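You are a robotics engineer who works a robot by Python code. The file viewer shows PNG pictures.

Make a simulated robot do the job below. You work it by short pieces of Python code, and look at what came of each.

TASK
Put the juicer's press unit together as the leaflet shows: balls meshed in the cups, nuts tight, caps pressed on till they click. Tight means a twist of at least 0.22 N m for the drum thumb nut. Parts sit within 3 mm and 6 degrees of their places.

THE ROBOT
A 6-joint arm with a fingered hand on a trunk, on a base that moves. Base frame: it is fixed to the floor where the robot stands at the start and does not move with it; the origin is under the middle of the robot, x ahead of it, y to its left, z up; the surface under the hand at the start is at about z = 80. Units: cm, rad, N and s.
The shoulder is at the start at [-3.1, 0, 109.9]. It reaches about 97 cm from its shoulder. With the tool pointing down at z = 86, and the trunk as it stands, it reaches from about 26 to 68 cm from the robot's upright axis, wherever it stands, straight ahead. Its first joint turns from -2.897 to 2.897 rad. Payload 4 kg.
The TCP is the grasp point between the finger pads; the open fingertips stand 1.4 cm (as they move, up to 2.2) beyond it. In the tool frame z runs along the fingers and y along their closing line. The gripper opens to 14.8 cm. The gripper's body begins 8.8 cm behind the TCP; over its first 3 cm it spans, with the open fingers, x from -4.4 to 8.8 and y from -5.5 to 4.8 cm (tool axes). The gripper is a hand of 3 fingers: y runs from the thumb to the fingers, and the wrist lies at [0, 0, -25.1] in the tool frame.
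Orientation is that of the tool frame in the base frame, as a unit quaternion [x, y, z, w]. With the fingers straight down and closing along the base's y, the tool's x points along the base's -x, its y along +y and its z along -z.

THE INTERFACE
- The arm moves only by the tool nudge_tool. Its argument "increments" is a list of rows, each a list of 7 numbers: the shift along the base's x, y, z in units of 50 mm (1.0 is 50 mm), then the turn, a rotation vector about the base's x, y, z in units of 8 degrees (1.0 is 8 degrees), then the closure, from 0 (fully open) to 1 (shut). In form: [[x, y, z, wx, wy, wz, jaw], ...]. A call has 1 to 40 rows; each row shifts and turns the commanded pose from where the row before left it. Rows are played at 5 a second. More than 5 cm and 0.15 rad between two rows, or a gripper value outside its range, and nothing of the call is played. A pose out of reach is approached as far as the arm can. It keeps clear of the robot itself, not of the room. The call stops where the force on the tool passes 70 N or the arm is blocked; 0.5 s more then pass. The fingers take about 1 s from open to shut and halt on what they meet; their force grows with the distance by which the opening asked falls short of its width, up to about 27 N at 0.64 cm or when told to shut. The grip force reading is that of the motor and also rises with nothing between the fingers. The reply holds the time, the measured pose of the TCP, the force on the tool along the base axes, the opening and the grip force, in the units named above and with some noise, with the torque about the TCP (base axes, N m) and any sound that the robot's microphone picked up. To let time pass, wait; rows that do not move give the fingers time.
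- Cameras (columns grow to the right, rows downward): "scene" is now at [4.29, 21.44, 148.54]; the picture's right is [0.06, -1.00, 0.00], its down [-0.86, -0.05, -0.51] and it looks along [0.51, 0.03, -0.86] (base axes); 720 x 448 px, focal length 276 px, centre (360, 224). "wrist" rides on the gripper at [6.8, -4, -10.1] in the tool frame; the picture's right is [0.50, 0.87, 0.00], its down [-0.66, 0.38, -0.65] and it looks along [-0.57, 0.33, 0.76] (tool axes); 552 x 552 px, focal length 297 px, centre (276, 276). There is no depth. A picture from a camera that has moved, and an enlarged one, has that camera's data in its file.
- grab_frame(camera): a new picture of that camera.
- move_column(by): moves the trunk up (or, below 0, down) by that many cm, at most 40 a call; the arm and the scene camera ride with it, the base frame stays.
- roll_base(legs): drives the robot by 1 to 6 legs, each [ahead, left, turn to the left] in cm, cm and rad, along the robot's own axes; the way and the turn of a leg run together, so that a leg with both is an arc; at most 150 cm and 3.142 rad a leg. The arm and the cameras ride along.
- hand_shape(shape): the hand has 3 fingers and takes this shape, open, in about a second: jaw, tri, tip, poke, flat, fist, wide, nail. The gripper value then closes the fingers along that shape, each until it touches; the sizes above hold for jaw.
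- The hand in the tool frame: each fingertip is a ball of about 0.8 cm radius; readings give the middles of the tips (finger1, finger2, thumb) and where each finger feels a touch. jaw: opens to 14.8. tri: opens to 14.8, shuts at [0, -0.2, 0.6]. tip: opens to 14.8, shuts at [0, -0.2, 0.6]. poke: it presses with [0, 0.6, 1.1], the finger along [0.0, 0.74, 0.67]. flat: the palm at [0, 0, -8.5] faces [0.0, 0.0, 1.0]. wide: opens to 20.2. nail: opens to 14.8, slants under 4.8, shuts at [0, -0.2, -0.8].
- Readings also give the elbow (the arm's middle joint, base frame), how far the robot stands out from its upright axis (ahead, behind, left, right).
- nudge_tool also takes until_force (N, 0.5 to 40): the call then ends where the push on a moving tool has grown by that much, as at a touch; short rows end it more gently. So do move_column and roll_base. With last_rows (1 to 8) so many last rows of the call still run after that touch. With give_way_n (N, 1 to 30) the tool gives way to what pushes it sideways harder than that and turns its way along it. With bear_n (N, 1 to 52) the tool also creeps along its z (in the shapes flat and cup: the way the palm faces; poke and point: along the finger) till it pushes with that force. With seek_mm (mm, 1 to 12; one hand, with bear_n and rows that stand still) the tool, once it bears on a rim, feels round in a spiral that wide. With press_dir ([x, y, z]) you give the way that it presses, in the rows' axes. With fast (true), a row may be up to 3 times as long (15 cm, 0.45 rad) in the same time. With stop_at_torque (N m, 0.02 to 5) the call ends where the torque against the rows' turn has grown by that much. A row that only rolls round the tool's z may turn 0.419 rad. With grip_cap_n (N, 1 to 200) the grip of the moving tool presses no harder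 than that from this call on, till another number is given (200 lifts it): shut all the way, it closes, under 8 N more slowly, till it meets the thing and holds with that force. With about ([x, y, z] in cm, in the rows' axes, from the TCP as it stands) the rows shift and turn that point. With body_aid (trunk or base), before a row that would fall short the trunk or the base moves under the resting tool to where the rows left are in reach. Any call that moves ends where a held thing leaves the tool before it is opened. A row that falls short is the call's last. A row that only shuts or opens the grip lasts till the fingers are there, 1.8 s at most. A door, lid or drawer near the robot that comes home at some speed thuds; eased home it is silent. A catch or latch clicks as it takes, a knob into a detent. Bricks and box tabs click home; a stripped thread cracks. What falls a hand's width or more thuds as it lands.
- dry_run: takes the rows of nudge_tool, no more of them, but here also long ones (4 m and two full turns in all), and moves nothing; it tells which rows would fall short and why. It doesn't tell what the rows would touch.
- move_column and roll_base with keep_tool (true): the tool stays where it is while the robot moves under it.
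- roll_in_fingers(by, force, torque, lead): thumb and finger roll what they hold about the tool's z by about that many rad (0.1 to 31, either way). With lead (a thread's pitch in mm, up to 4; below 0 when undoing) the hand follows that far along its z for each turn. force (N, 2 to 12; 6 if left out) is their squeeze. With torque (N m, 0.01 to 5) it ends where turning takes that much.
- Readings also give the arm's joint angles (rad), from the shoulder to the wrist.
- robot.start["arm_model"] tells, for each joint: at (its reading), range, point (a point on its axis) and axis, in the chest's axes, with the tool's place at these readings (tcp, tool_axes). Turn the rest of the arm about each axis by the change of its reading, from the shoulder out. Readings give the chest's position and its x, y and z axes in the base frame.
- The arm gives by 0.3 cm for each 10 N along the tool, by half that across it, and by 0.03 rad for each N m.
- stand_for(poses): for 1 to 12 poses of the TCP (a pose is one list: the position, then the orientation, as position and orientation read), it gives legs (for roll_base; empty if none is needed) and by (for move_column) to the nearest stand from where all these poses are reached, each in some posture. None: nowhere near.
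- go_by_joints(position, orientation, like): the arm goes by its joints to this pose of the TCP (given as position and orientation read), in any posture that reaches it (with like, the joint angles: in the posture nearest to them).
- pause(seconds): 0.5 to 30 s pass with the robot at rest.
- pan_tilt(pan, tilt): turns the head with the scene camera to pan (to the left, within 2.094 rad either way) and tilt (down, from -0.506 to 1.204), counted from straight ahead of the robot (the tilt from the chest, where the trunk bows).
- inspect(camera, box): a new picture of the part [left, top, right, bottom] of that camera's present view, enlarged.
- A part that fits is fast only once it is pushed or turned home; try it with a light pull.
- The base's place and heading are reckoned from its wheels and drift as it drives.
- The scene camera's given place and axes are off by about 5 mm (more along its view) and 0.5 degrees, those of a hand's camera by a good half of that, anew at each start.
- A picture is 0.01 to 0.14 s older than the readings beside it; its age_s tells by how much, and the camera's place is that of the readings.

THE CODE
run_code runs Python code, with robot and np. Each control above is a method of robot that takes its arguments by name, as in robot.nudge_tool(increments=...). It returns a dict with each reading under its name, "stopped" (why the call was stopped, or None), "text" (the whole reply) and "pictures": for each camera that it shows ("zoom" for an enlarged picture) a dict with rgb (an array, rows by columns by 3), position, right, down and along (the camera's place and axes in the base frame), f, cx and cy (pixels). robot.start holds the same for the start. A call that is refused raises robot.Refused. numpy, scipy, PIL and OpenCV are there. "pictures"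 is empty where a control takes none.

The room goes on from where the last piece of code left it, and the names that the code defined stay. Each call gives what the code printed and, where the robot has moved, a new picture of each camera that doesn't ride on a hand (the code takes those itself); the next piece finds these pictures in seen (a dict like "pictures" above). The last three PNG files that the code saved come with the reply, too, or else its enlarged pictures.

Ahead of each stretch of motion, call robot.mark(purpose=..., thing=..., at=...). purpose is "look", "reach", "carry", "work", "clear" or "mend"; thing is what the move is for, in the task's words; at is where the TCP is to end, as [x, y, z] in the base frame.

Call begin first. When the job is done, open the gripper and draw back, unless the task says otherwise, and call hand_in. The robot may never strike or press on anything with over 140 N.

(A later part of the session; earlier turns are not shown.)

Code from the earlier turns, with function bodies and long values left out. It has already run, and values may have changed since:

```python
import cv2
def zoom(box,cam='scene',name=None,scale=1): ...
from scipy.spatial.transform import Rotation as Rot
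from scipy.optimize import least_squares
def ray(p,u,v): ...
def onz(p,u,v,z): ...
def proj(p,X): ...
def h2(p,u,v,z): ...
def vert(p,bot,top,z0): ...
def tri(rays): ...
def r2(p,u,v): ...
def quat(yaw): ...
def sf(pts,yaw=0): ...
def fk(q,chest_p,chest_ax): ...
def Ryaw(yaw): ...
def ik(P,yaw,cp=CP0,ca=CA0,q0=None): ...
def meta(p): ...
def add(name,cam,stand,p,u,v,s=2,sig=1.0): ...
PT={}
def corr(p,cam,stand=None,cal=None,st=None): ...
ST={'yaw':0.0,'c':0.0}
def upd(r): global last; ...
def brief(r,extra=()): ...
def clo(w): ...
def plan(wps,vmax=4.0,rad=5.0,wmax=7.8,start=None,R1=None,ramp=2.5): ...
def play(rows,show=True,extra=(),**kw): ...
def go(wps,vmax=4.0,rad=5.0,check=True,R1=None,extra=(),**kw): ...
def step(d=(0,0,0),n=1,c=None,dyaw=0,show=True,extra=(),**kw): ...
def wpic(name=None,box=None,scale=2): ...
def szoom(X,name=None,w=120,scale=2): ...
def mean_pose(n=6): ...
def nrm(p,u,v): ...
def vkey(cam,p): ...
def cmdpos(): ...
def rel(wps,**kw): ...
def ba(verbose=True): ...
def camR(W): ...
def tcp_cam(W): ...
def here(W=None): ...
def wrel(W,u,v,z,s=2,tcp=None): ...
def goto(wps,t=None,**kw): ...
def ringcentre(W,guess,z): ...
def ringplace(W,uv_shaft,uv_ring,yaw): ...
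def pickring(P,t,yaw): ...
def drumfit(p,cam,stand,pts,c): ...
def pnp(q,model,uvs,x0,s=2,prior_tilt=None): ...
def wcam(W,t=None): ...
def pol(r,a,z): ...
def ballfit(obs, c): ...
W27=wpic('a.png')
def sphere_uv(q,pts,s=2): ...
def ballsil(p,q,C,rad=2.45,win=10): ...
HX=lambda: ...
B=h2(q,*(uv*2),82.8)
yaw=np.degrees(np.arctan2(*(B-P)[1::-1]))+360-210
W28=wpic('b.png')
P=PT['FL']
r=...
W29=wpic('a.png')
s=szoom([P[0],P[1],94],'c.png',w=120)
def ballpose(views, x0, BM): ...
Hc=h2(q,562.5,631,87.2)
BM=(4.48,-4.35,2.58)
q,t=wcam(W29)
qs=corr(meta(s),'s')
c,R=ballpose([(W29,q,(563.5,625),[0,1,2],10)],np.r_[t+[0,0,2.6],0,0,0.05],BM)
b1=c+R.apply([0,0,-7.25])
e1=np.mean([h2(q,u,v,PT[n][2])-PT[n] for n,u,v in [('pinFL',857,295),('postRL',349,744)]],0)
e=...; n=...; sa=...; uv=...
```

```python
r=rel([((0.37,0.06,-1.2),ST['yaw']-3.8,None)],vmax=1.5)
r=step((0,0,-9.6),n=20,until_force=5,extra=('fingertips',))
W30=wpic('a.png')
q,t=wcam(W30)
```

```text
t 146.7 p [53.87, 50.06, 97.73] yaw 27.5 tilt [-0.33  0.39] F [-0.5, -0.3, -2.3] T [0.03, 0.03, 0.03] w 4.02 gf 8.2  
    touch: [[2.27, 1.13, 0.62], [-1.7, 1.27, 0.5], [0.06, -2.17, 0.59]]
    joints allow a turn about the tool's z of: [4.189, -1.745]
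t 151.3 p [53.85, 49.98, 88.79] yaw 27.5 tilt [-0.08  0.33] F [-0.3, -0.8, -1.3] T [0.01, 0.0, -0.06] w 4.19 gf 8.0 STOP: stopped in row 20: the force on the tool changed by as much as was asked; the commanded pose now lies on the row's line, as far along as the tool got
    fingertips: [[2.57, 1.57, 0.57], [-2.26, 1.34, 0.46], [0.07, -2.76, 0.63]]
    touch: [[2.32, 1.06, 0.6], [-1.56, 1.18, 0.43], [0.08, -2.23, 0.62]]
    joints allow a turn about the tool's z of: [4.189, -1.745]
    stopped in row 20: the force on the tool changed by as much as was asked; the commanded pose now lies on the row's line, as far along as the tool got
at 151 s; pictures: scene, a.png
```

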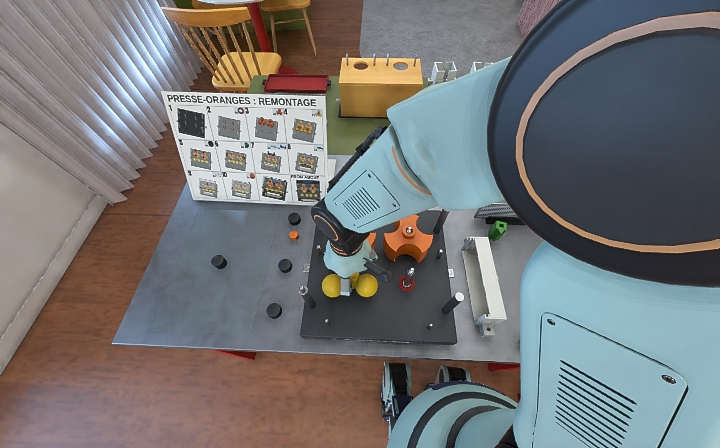

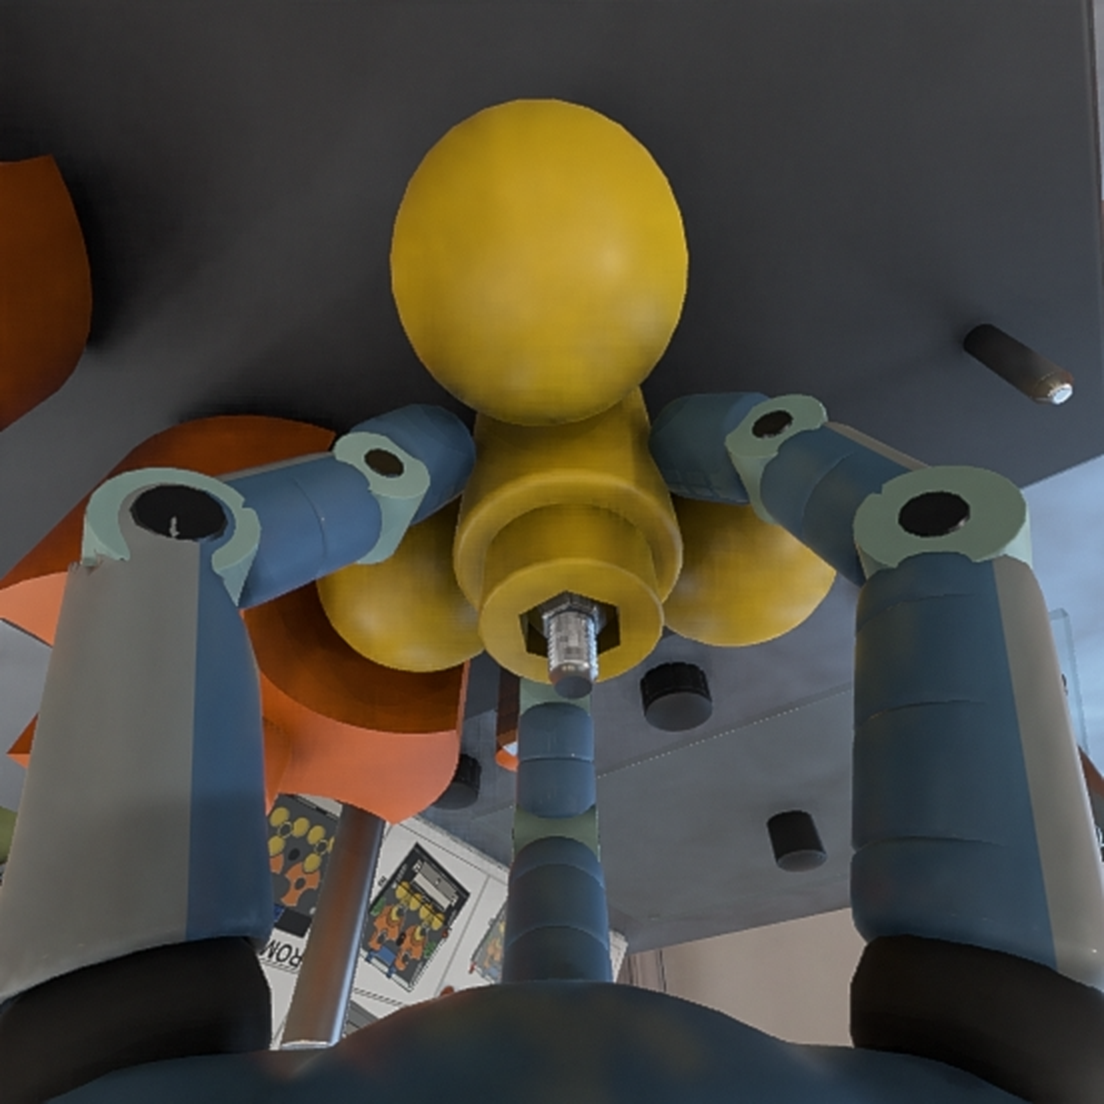

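```python
BM=(4.53,-4.3,2.6)
c,R=ballpose([(W30,q,(570,626),[0,1,2],10)],np.r_[t+[0,0,2.6],0,0,0.07],BM);yw=R.as_euler('zyx',degrees=True)[0]
r=step((0,0,-0.1),n=1,dyaw=float(np.clip(1.5-yw,-4,4)))
robot.mark(purpose='clear',thing='yellow ball drum',at=[53.5,50,101])
r=step(n=2,c=clo(5.4))
P=PT['y2'];robot.mark(purpose='reach',thing='yellow ball drum',at=[P[0],P[1],84.5])
t=here()
r=goto([((t[0],t[1],102),ST['yaw'],None),((P[0]-8,P[1]+7,101),-8,None),((P[0],P[1],97),-14,None),((P[0],P[1],91),-14,clo(5.5))],t=t,rad=5)
W31=wpic('a.png');s=szoom([57,45,89],'b.png',w=150)
```

```text
n 2 pos [53.73 50.38 91.34] lean [1.12 1.79] yaw 3.52 res [ 0.1  0.3  1.1 -0.2 -0.3  0.6  0.   0.1 -0.6  0.4]
t 151.9 p [53.86, 50.02, 88.77] yaw 25.3 tilt [-0.05  0.22] F [-0.7, -2.5, -0.7] T [-0.06, -0.03, 0.01] w 4.19 gf 8.0  
    touch: [[2.43, 1.14, 0.61], [-1.48, 1.27, 0.47], [-0.05, -2.17, 0.62]]
    joints allow a turn about the tool's z of: [4.014, -1.92]
t 153.2 p [53.76, 50.12, 88.8] yaw 25.3 tilt [-0.08  0.34] F [0.6, -0.2, 0.0] T [0.0, -0.02, 0.01] w 5.43 gf 0.0  
    mean force: [-0.07, -0.96, 0.3]
    joints allow a turn about the tool's z of: [4.014, -1.92]
t 157.5 p [90.54, 16.74, 91.03] yaw -14.0 tilt [-0.24 -0.09] F [0.3, 0.2, -0.1] T [0.01, -0.01, 0.02] w 5.43 gf 0.0  
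    joints allow a turn about the tool's z of: [4.363, -1.571]
at 157 s; pictures: scene, a.png, b.png
```

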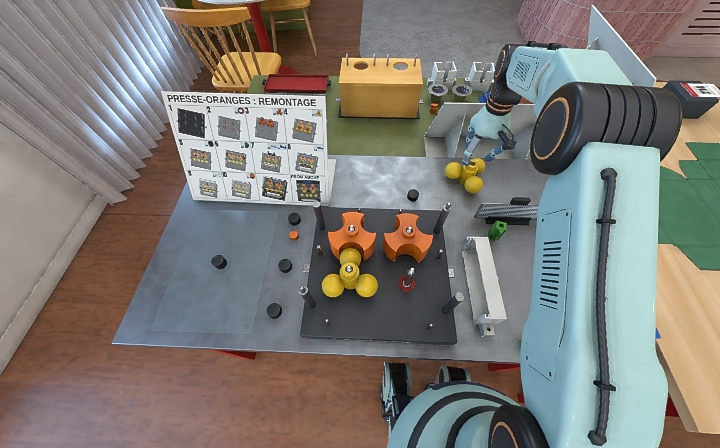

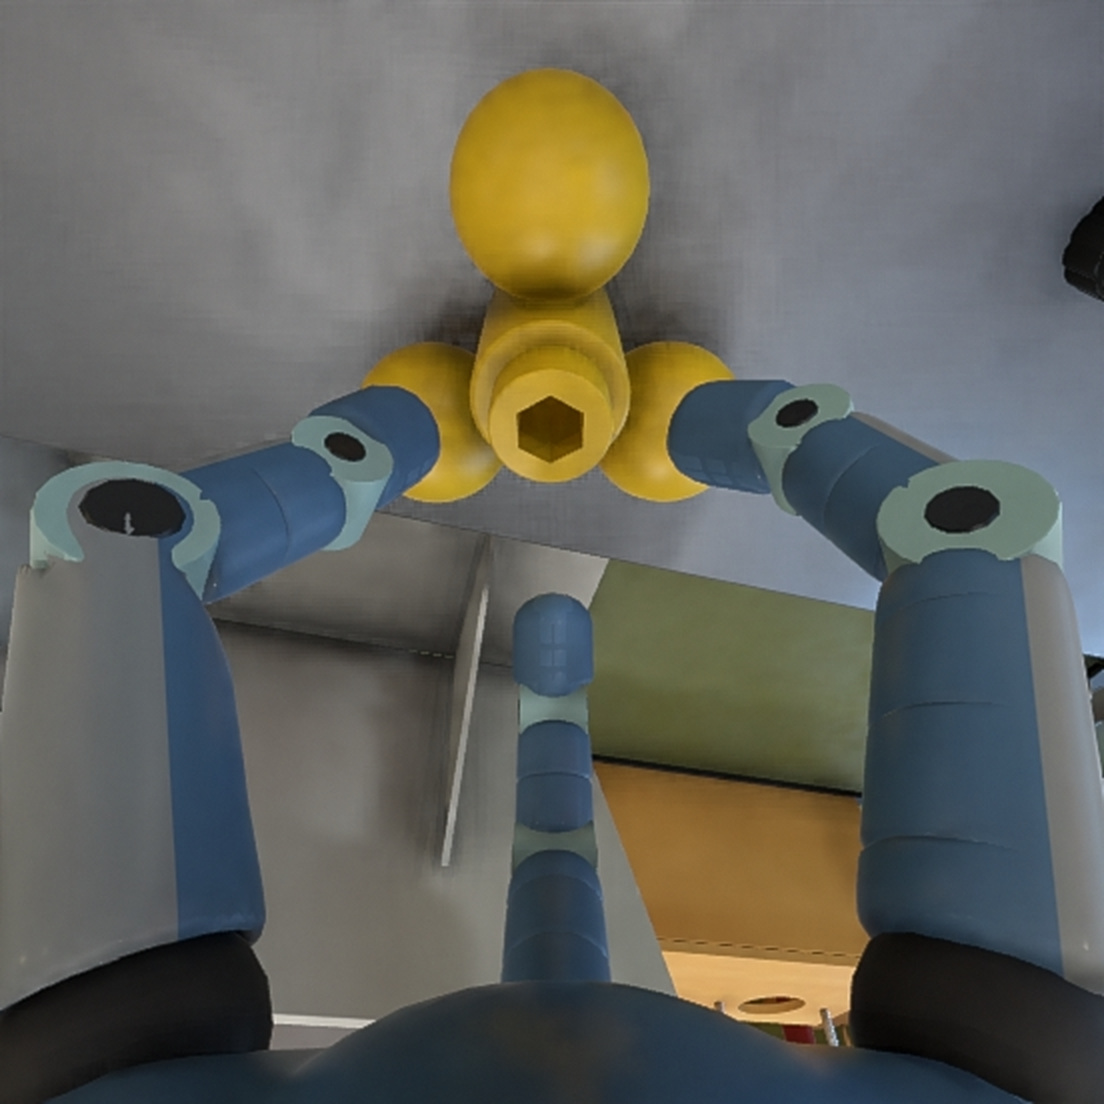

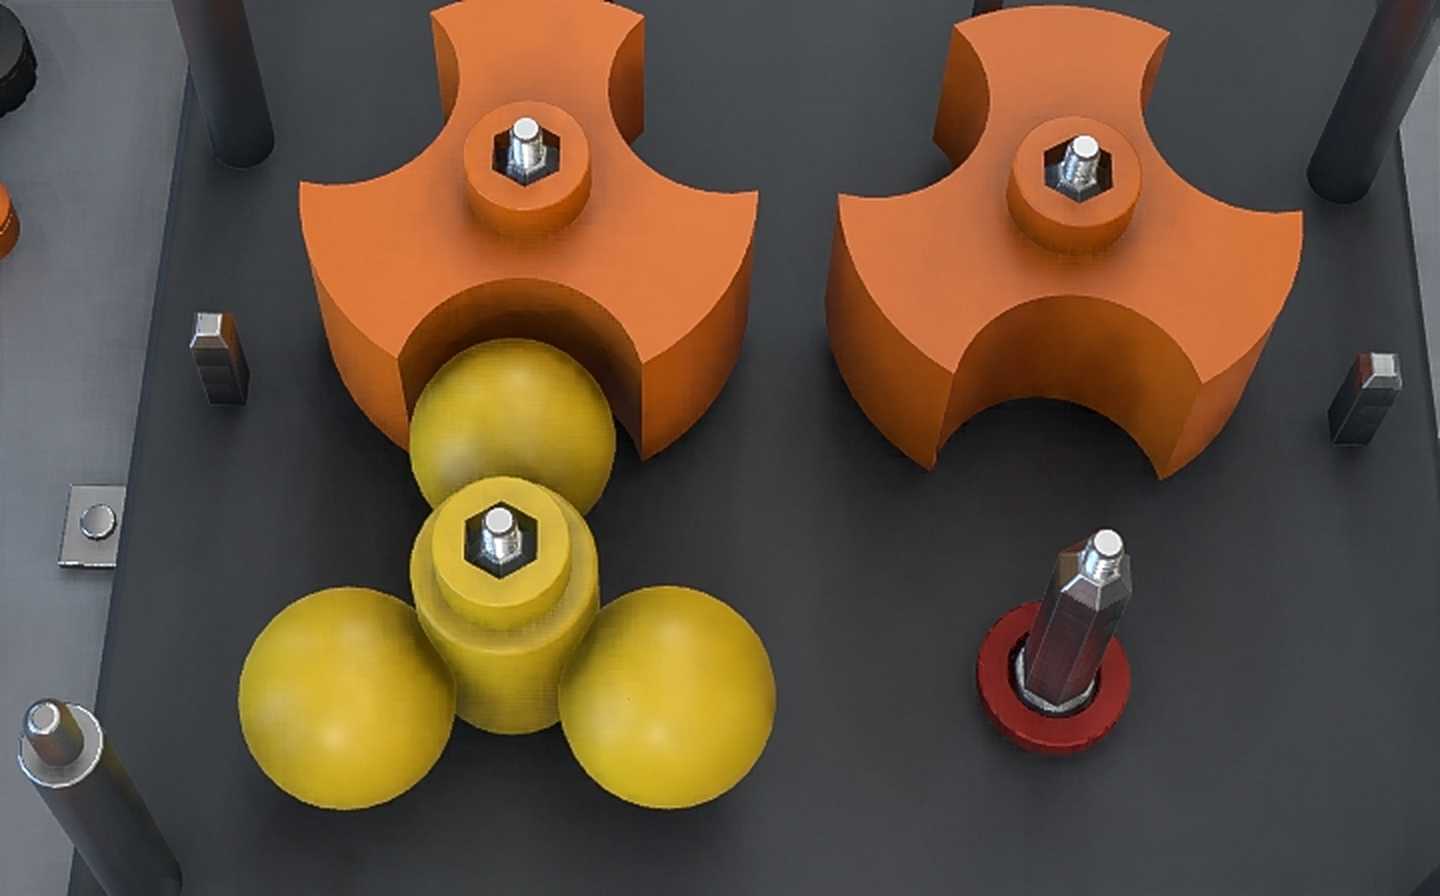

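```python
qs=corr(meta(s),'s');a,b=h2(qs,347,698,87.2),h2(qs,667,697,87.2);print('FL drum yaw',np.degrees(np.arctan2(*(a-b)[1::-1]))-90)
q,t=wcam(W31);P=h2(q,551,429,87.17);print(P,t)
goto([((P[0],P[1],88.3),-14,None),((P[0],P[1],87.3),-14,None)],t=t,vmax=2.5)
r=step((0,0,-2.8),n=6,until_force=3)
assert not r['stopped']
r=step(n=3,c=1.0,grip_cap_n=8,extra=('fingertips',))
P=PT['FR'];robot.mark(purpose='carry',thing='yellow ball drum',at=[P[0],P[1],88.8])
t=here()
r=goto([((t[0],t[1],94),None,None),((t[0]-7,t[1]+3,103.5),None,None),((P[0],P[1],103.5),29,None),((P[0],P[1],99),29,None)],t=t,rad=5,vmax=3.5,extra=('fingertips',))
W32=wpic('a.png');s=szoom([P[0],P[1],94],'c.png',w=120)
```

```text
FL drum yaw 3.539540391889389
[90.36 16.59 87.17] [90.56 16.67 91.01]
t 158.7 p [90.32, 16.54, 87.27] yaw -14.0 tilt [-0.24 -0.09] F [0.3, 0.2, -0.2] T [0.01, 0.01, 0.01] w 5.43 gf 0.1  
    joints allow a turn about the tool's z of: [4.363, -1.571]
t 160.3 p [90.31, 16.43, 84.34] yaw -14.0 tilt [-0.24 -0.09] F [0.0, 0.0, 1.4] T [-0.01, -0.02, -0.01] w 5.43 gf 0.0  
    joints allow a turn about the tool's z of: [4.363, -1.571]
t 161.8 p [90.3, 16.43, 84.32] yaw -14.0 tilt [-0.24 -0.09] F [0.3, 0.3, -0.6] T [0.01, -0.01, 0.05] w 4.26 gf 7.7  
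    mean force: [0.07, -0.36, 0.17]
    fingertips: [[2.61, 1.48, 0.54], [-2.4, 1.34, 0.57], [-0.01, -2.79, 0.59]]
    touch: [[2.12, 1.19, 0.58], [-1.85, 1.23, 0.5], [0.12, -2.17, 0.6]]
    joints allow a turn about the tool's z of: [4.363, -1.571]
t 165.9 p [53.77, 36.3, 99.18] yaw 29.2 tilt [-0.28  0.16] F [-0.1, 0.1, -1.7] T [0.01, -0.03, 0.01] w 4.13 gf 8.3  
    fingertips: [[2.61, 1.48, 0.54], [-2.4, 1.34, 0.57], [-0.01, -2.79, 0.59]]
    touch: [[2.13, 1.31, 0.56], [-1.84, 1.31, 0.58], [0.11, -2.31, 0.61]]
    joints allow a turn about the tool's z of: [4.538, -1.396]
at 166 s; pictures: scene, a.png, c.png
```

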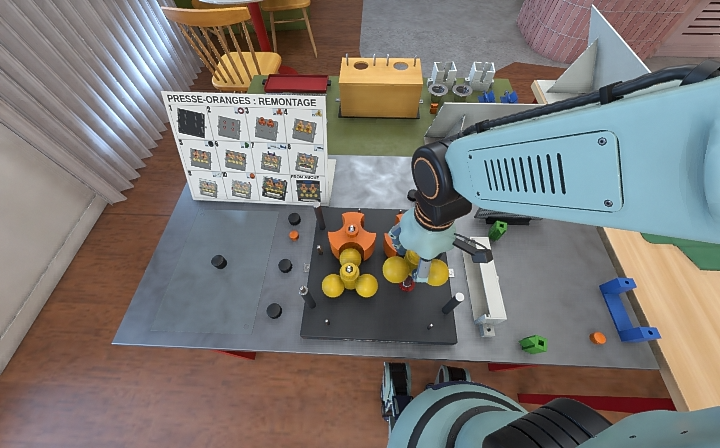

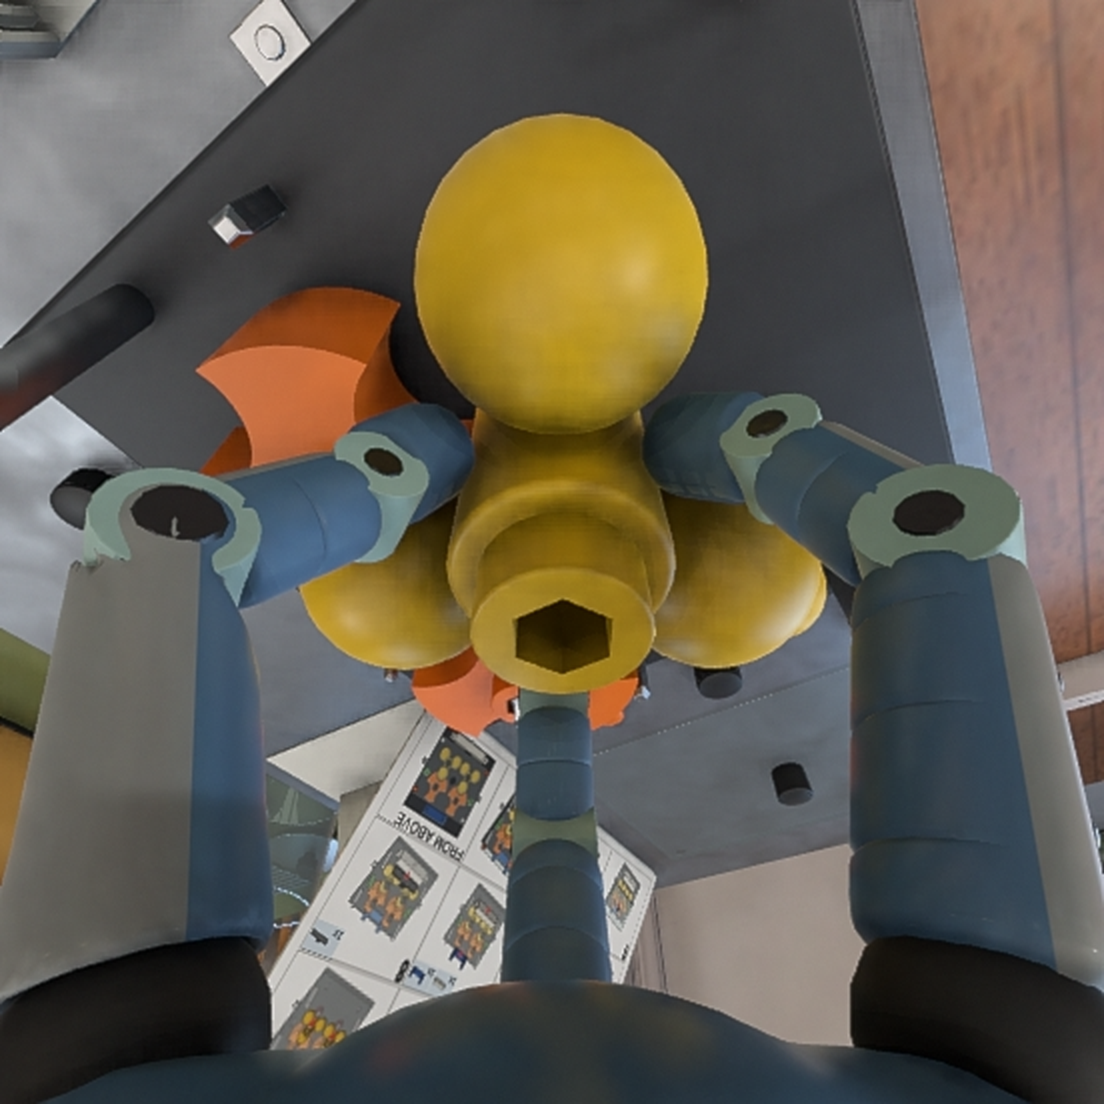

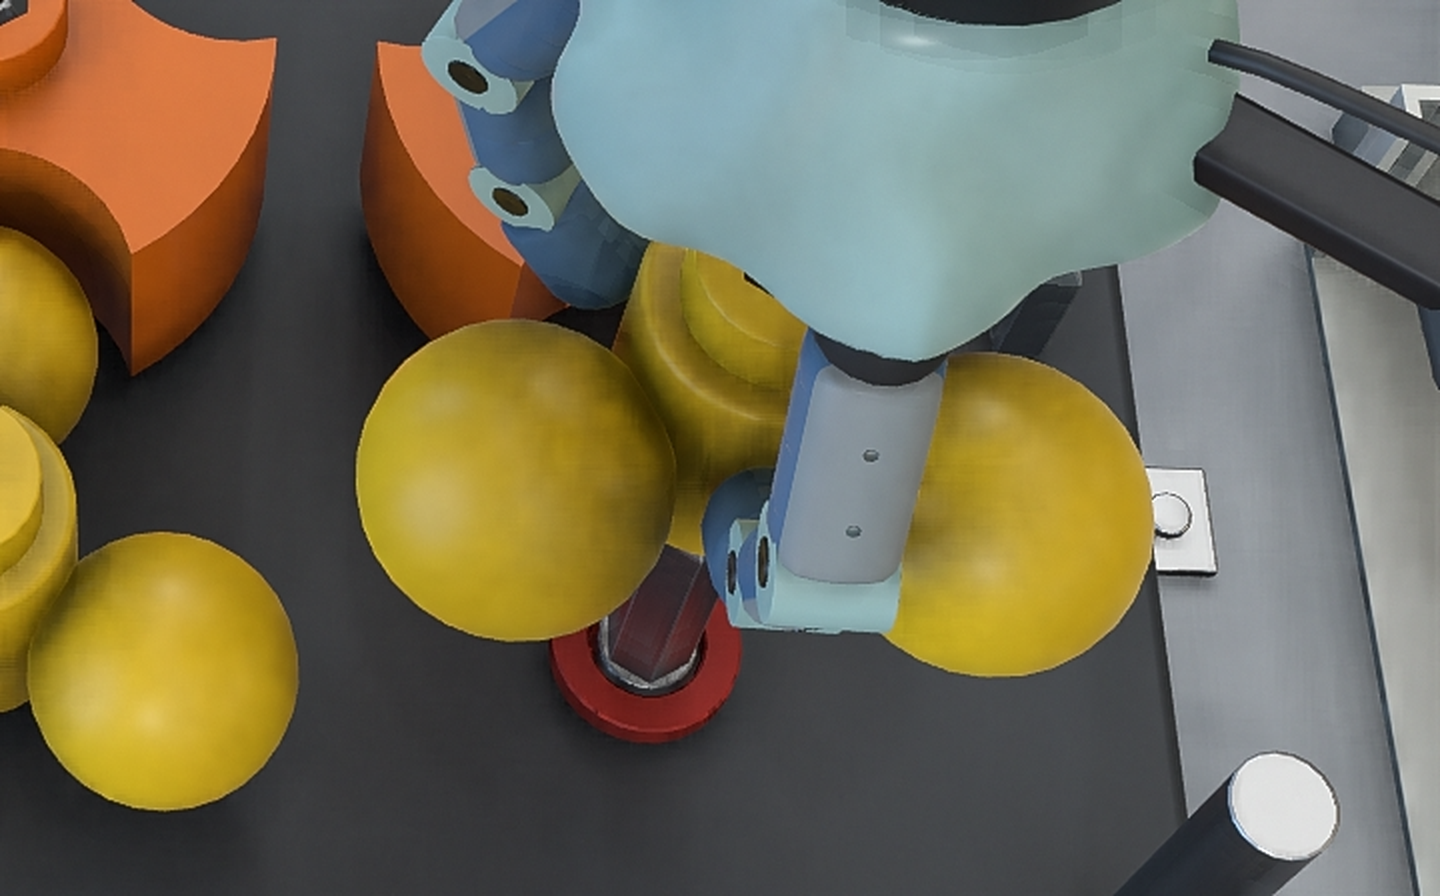

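```python
q,t=wcam(W32);qs=corr(meta(s),'s')
c,R=ballpose([(W32,q,(562.5,636),[0,2],10)],np.r_[t+[0,0,2.7],0,0,0.0],BM);b1=c+R.apply([0,0,-7.25]);print(t,b1)
e1=h2(q,225,229,PT['sqR'][2])-PT['sqR'];print(e1,h2(q,269,42,PT['rivR'][2])-PT['rivR'])
Bs=[]
for k in (1,2):
    C=c+R.apply(pol(BM[0],120*k,BM[1]));uv,sa,n,e=ballsil(s,qs,C,rad=2.6,win=14);Bs.append(onz(qs,*uv,C[2]));print('scene ball',k,n,Bs[-1]-C,sa*np.linalg.norm(C-qs['position']))
print('scene yaw',np.degrees(np.arctan2(*(Bs[0]-Bs[1])[1::-1]))-90)
print(h2(qs,1283,806,PT['postFR'][2])-PT['postFR'],PT['FR'])
```

```text
n 2 pos [ 53.86  36.73 101.81] lean [1.69 0.49] yaw -0.12 res [-0.2  0.3  1.4  0.1 -0.2  0.2  0.   0.  -0.2  0.6]
[53.8  36.34 99.16] [53.65 36.66 94.56]
[-0.01 -0.12  0.  ] [-0.06 -0.1   0.  ]
scene ball 1 60 [ 0.19 -0.2   0.  ] 2.6104008225278927
scene ball 2 60 [0.02 0.05 0.  ] 2.592607594932381
scene yaw -1.4270463818656225
[ 0.01 -0.04  0.  ] [53.76 36.43 92.85]
at 166 s; pictures: scene
```

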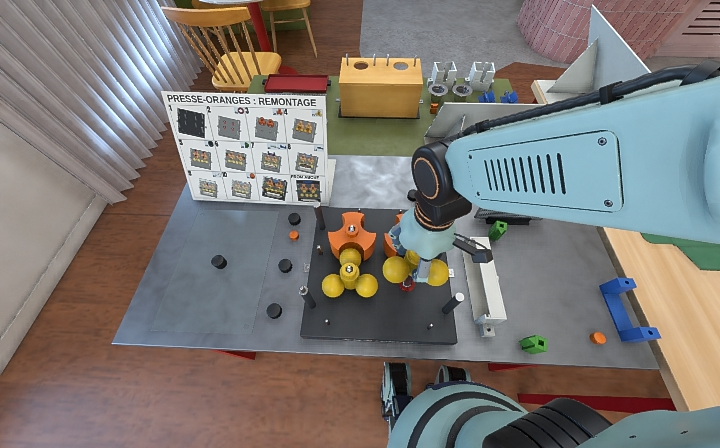

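```python
r=rel([((0.0,-0.26,-1.4),ST['yaw']+1.3,None)],vmax=1.5)
r=step((0,0,-9.8),n=20,until_force=5,extra=('fingertips',))
W33=wpic('a.png');s=szoom([53.7,38,88],'c.png',w=120)
```

```text
t 167.0 p [53.84, 36.32, 97.68] yaw 30.0 tilt [0.22 0.06] F [0.9, -1.0, -2.4] T [-0.03, 0.03, -0.04] w 4.13 gf 8.0  
    touch: [[2.07, 1.33, 0.58], [-2.01, 1.29, 0.66], [0.03, -2.13, 0.63]]
    joints allow a turn about the tool's z of: [4.538, -1.396]
t 171.5 p [53.81, 36.17, 88.77] yaw 30.0 tilt [0.22 0.06] F [0.0, 0.6, -0.8] T [0.01, 0.02, -0.03] w 4.09 gf 7.9 STOP: stopped in row 20: the force on the tool changed by as much as was asked; the commanded pose now lies on the row's line, as far along as the tool got
    fingertips: [[2.61, 1.48, 0.54], [-2.48, 1.48, 0.64], [0.02, -2.58, 0.64]]
    touch: [[2.0, 1.37, 0.58], [-1.95, 1.39, 0.6], [0.05, -2.07, 0.61]]
    joints allow a turn about the tool's z of: [4.538, -1.396]
    stopped in row 20: the force on the tool changed by as much as was asked; the commanded pose now lies on the row's line, as far along as the tool got
at 171 s; pictures: scene, a.png, c.png
```

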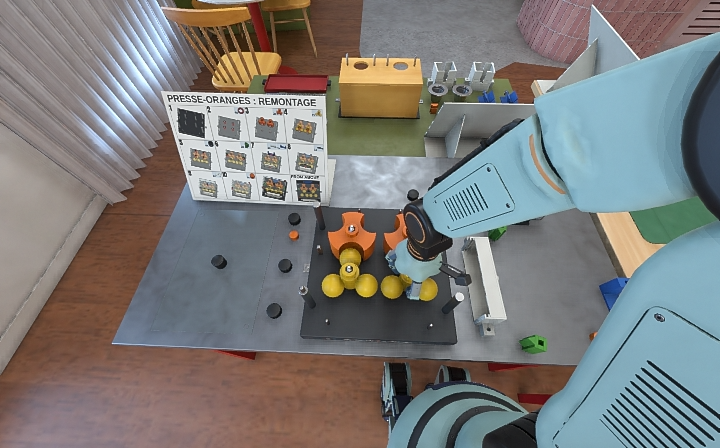

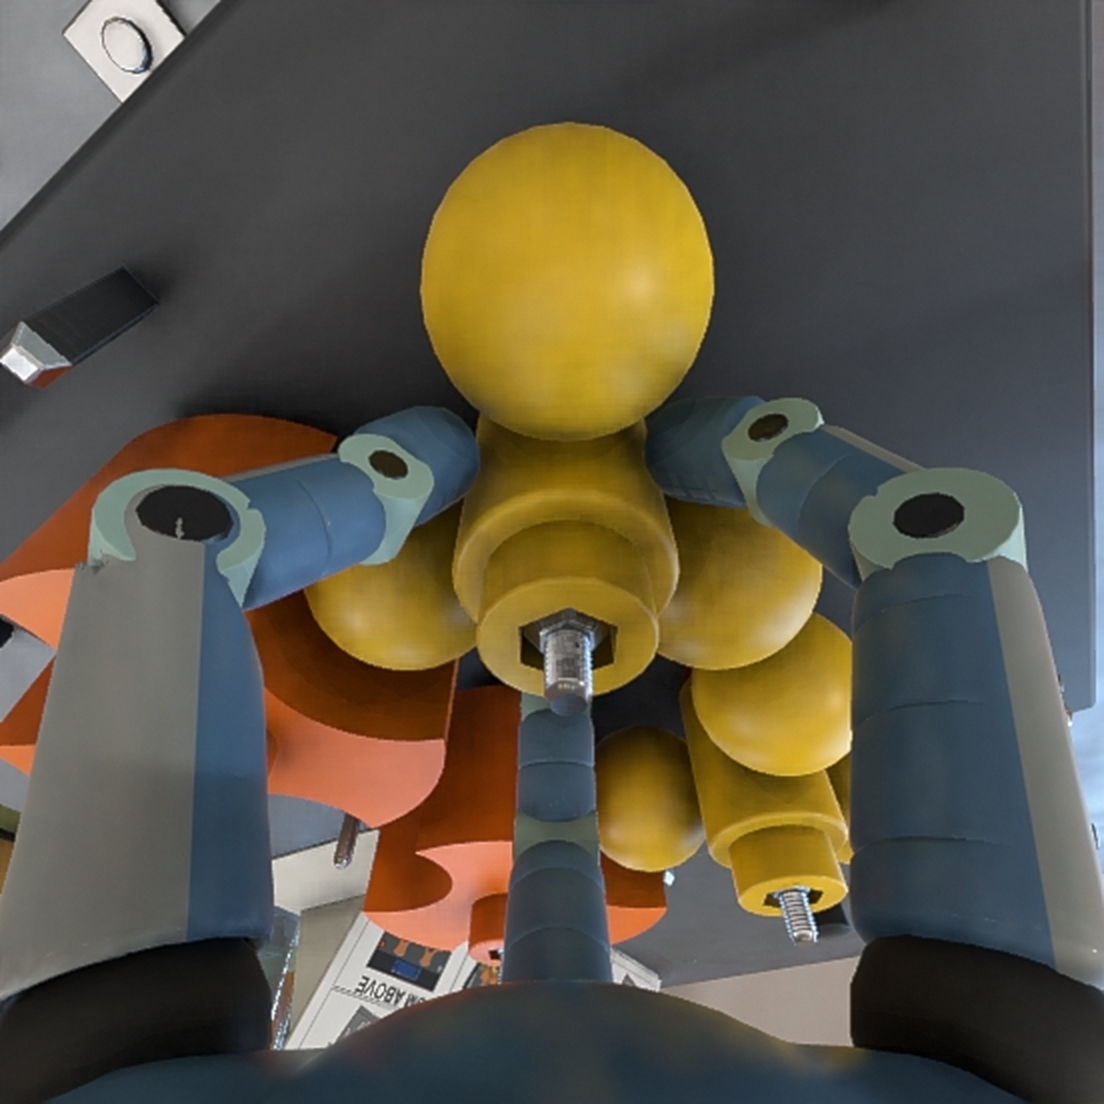

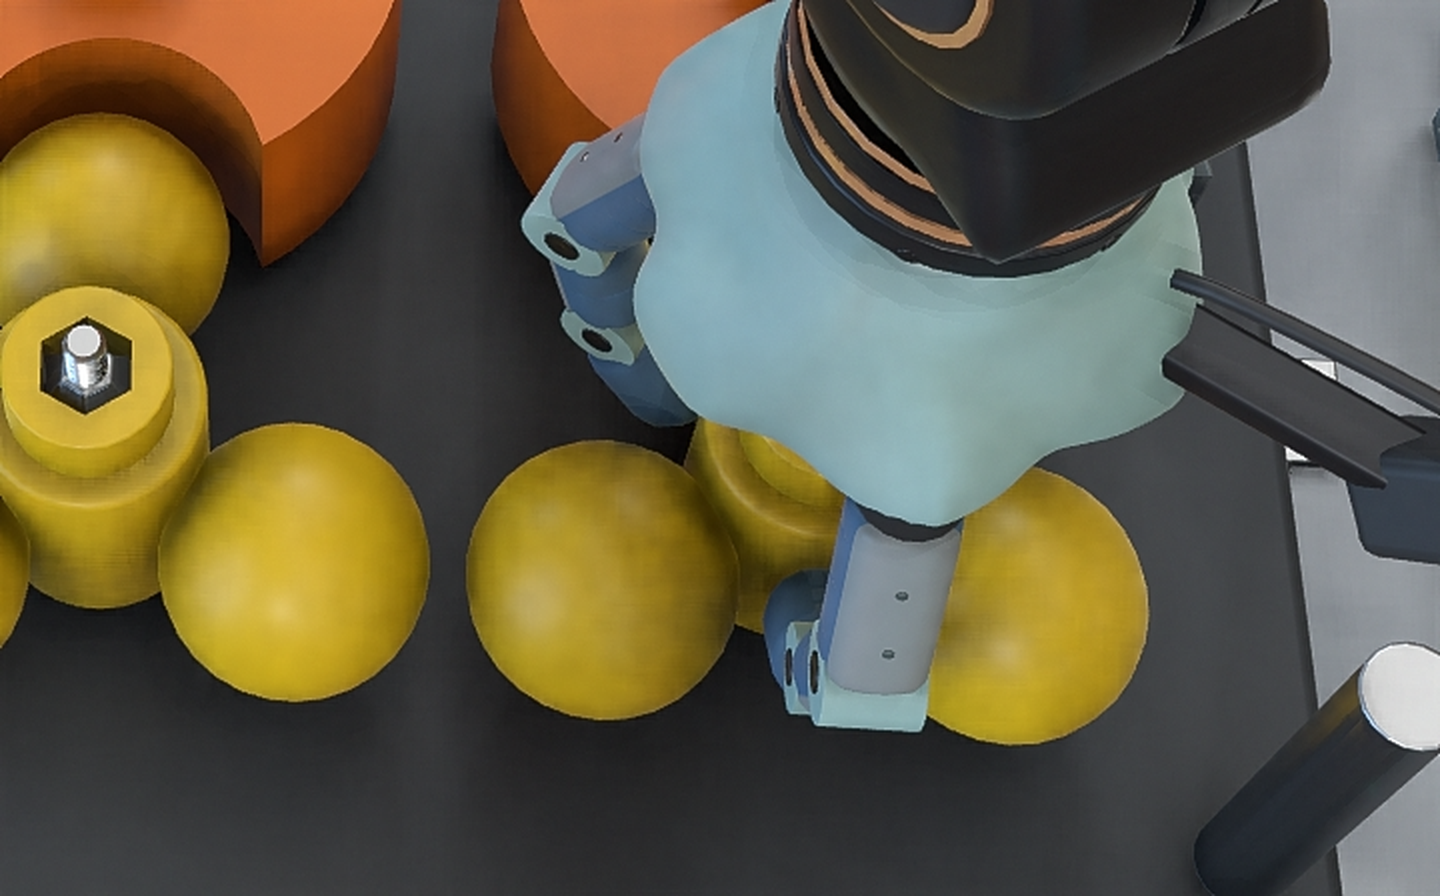

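```python
r=step((0,0,-0.1),n=1,dyaw=2.0)
robot.mark(purpose='clear',thing='yellow ball drum',at=[53.8,36.4,100])
r=step(n=2,c=clo(5.4))
P=PT['nut1'];robot.mark(purpose='reach',thing='drum thumb nut',at=[P[0],P[1],81.5])
t=here()
r=goto([((t[0],t[1],101),ST['yaw'],None),((P[0],P[1]+1,100),30,None),((P[0],P[1],86.5),30,clo(4.8))],t=t,rad=5)
W34=wpic('a.png');s=szoom([57,43,89],'b.png',w=150)
```

```text
t 172.0 p [53.8, 36.19, 88.76] yaw 32.2 tilt [0.27 0.32] F [0.3, -0.3, 0.5] T [0.02, 0.02, -0.02] w 4.11 gf 8.1  
    touch: [[1.97, 1.41, 0.66], [-2.02, 1.41, 0.65], [0.09, -2.18, 0.57]]
    joints allow a turn about the tool's z of: [4.538, -1.396]
t 173.2 p [53.77, 36.12, 88.49] yaw 32.2 tilt [0.16 0.28] F [-0.4, 0.4, 0.6] T [0.03, 0.02, -0.01] w 5.46 gf 0.1  
    mean force: [0.38, 0.22, 0.78]
    joints allow a turn about the tool's z of: [4.538, -1.396]
t 176.6 p [82.66, 33.6, 86.62] yaw 30.0 tilt [0.22 0.06] F [0.3, -1.3, -0.1] T [-0.01, -0.02, -0.02] w 4.84 gf 0.1  
    joints allow a turn about the tool's z of: [4.887, -1.047]
at 177 s; pictures: scene, a.png, b.png
```

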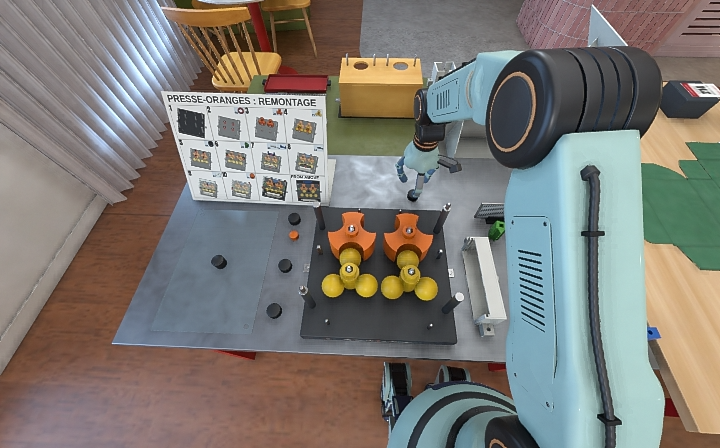

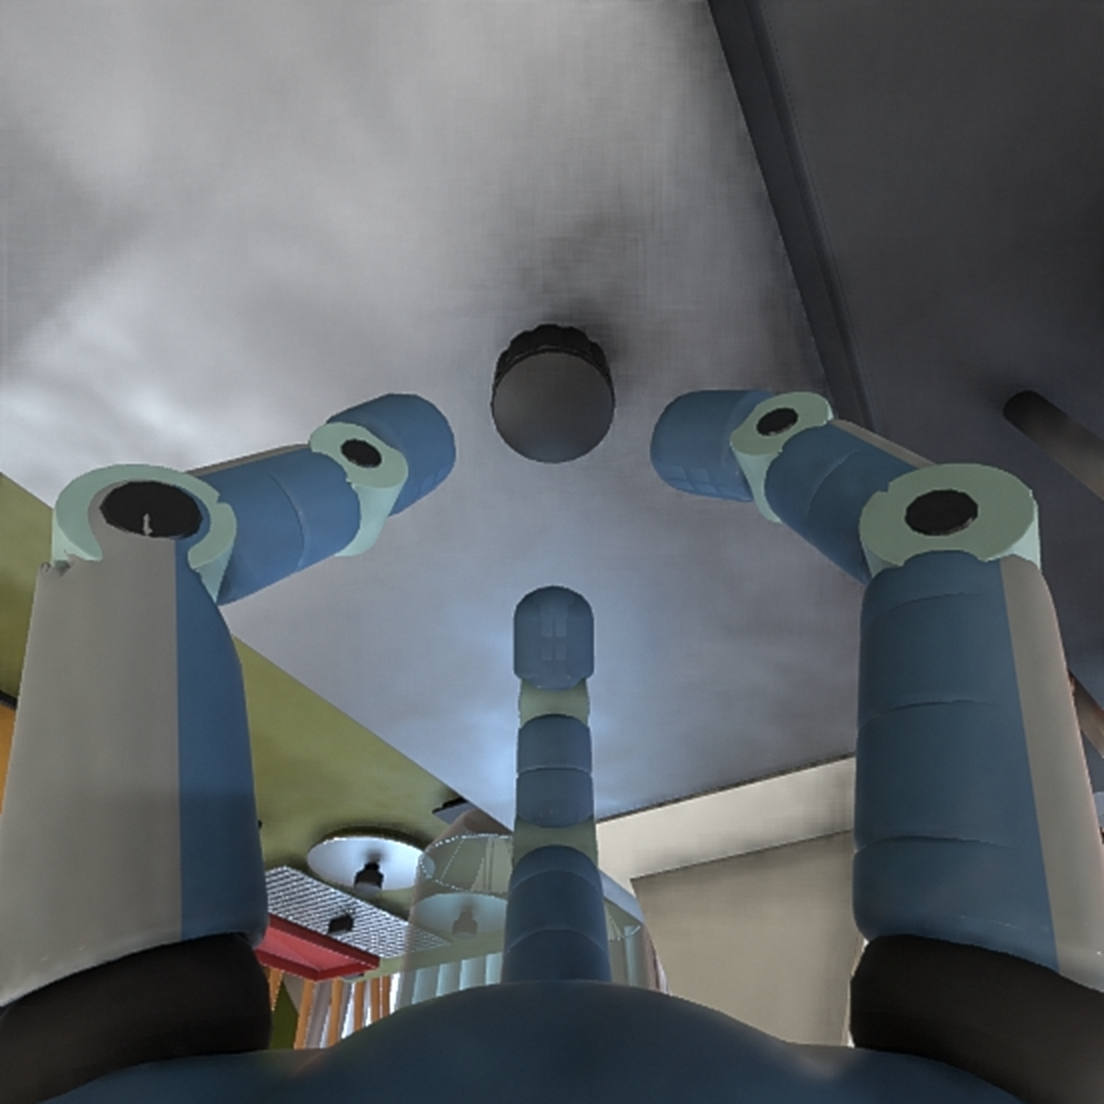

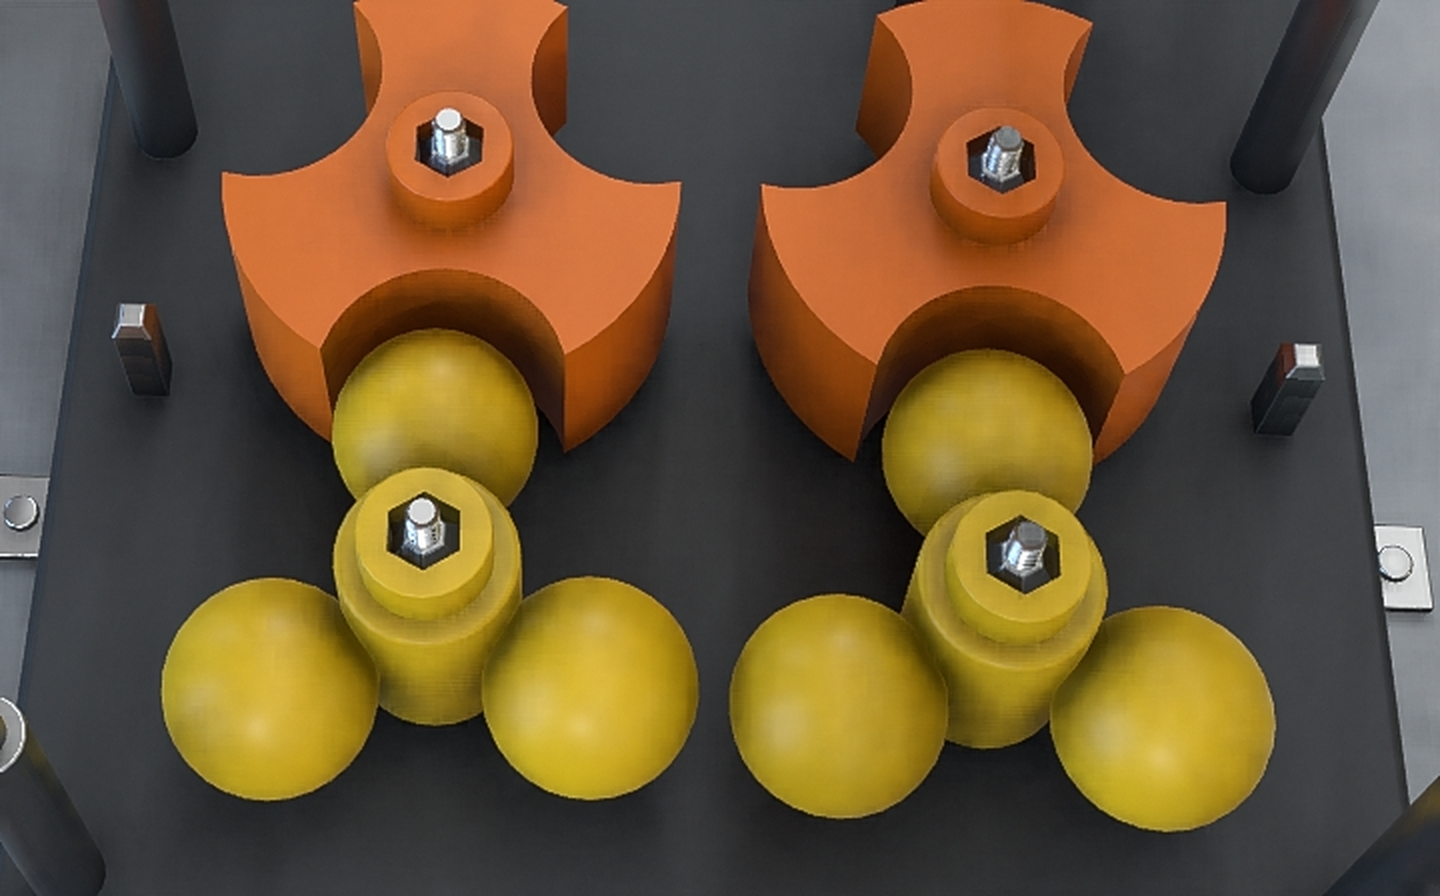

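```python
add('nut1','w',2,W34,553,407,sig=.7)
for n,u,v in [('RL',448,120),('RR',1007,137),('FL',422,510),('FR',1030,532)]: add(n,'s',2,s,u,v)
res=ba();print(PT['nut1'],PT['RR'])
q,t=wcam(W34);zt=PT['nut1'][2];P=h2(q,553,407,zt);print(P,'dia',np.linalg.norm(h2(q,492,407,zt)-h2(q,614,407,zt)),'h',vert(q,(553,324),(553,351),80.0))
goto([((P[0],P[1],84),30,None),((P[0],P[1],82.2),30,None)],t=t,vmax=2.5)
r=step((0,0,-0.55),n=2,until_force=2)
r=step(n=3,c=1.0,grip_cap_n=6,extra=('fingertips',))
W35=wpic('b.png');t=here(W35);zgrip=t[2];print(t)
P=PT['RR'];robot.mark(purpose='carry',thing='drum thumb nut',at=[P[0],P[1],93.5])
r=goto([((t[0],t[1],92),None,None),((t[0]-5,t[1]+1,101),None,None),((P[0],P[1],101),30,None),((P[0],P[1],98),30,None)],t=t,rad=5,vmax=3.5,extra=('fingertips',))
W36=wpic('a.png');s=szoom([P[0],P[1],95],'c.png',w=120)
```

```text
rms 0.38 S [-0.05  0.47 -0.2 ] [ 0.09 -0.77 -0.06] W [-0.15 -0.13  0.36] [0.38 0.29 0.31] {0: ([0.15, 0.45], -0.04), 1: ([-0.03, 0.06], 0.01), 2: ([0.0, 0.0], 0.0)}
[82.7  33.39 81.51] [63.94 36.59 92.84]
[82.63 33.41 81.51] dia 3.3039162971183575 h (array([81.78, 31.95, 80.  ]), array([81.79, 31.94, 81.86]))
t 177.8 p [82.78, 33.29, 82.44] yaw 30.0 tilt [0.22 0.06] F [0.0, 0.3, 0.8] T [0.0, -0.01, -0.04] w 4.84 gf 0.0  
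    joints allow a turn about the tool's z of: [4.887, -1.047]
t 178.6 p [82.61, 33.24, 81.67] yaw 30.0 tilt [0.22 0.06] F [0.4, -1.0, -0.9] T [0.02, -0.04, 0.03] w 4.84 gf 0.0  
    joints allow a turn about the tool's z of: [4.887, -1.047]
t 180.0 p [82.6, 33.24, 81.69] yaw 30.0 tilt [0.22 0.06] F [0.3, 0.8, 0.3] T [0.02, 0.0, -0.01] w 2.89 gf 5.8  
    mean force: [0.11, 0.15, 0.07]
    fingertips: [[2.04, 1.24, 0.61], [-2.06, 1.13, 0.59], [-0.02, -2.1, 0.64]]
    touch: [[1.49, 0.89, 0.59], [-1.48, 0.83, 0.6], [0.08, -1.58, 0.54]]
    joints allow a turn about the tool's z of: [4.887, -1.047]
[82.66 33.33 81.65]
t 183.1 p [63.96, 36.56, 98.14] yaw 30.0 tilt [-0.25  0.05] F [-0.3, 0.1, 0.1] T [0.04, -0.03, -0.01] w 2.89 gf 6.4  
    fingertips: [[2.04, 1.24, 0.61], [-2.06, 1.13, 0.59], [-0.02, -2.1, 0.64]]
    touch: [[1.52, 0.94, 0.61], [-1.51, 0.76, 0.6], [0.02, -1.49, 0.71]]
    joints allow a turn about the tool's z of: [4.712, -1.222]
at 183 s; pictures: scene, b.png, a.png, c.png
```

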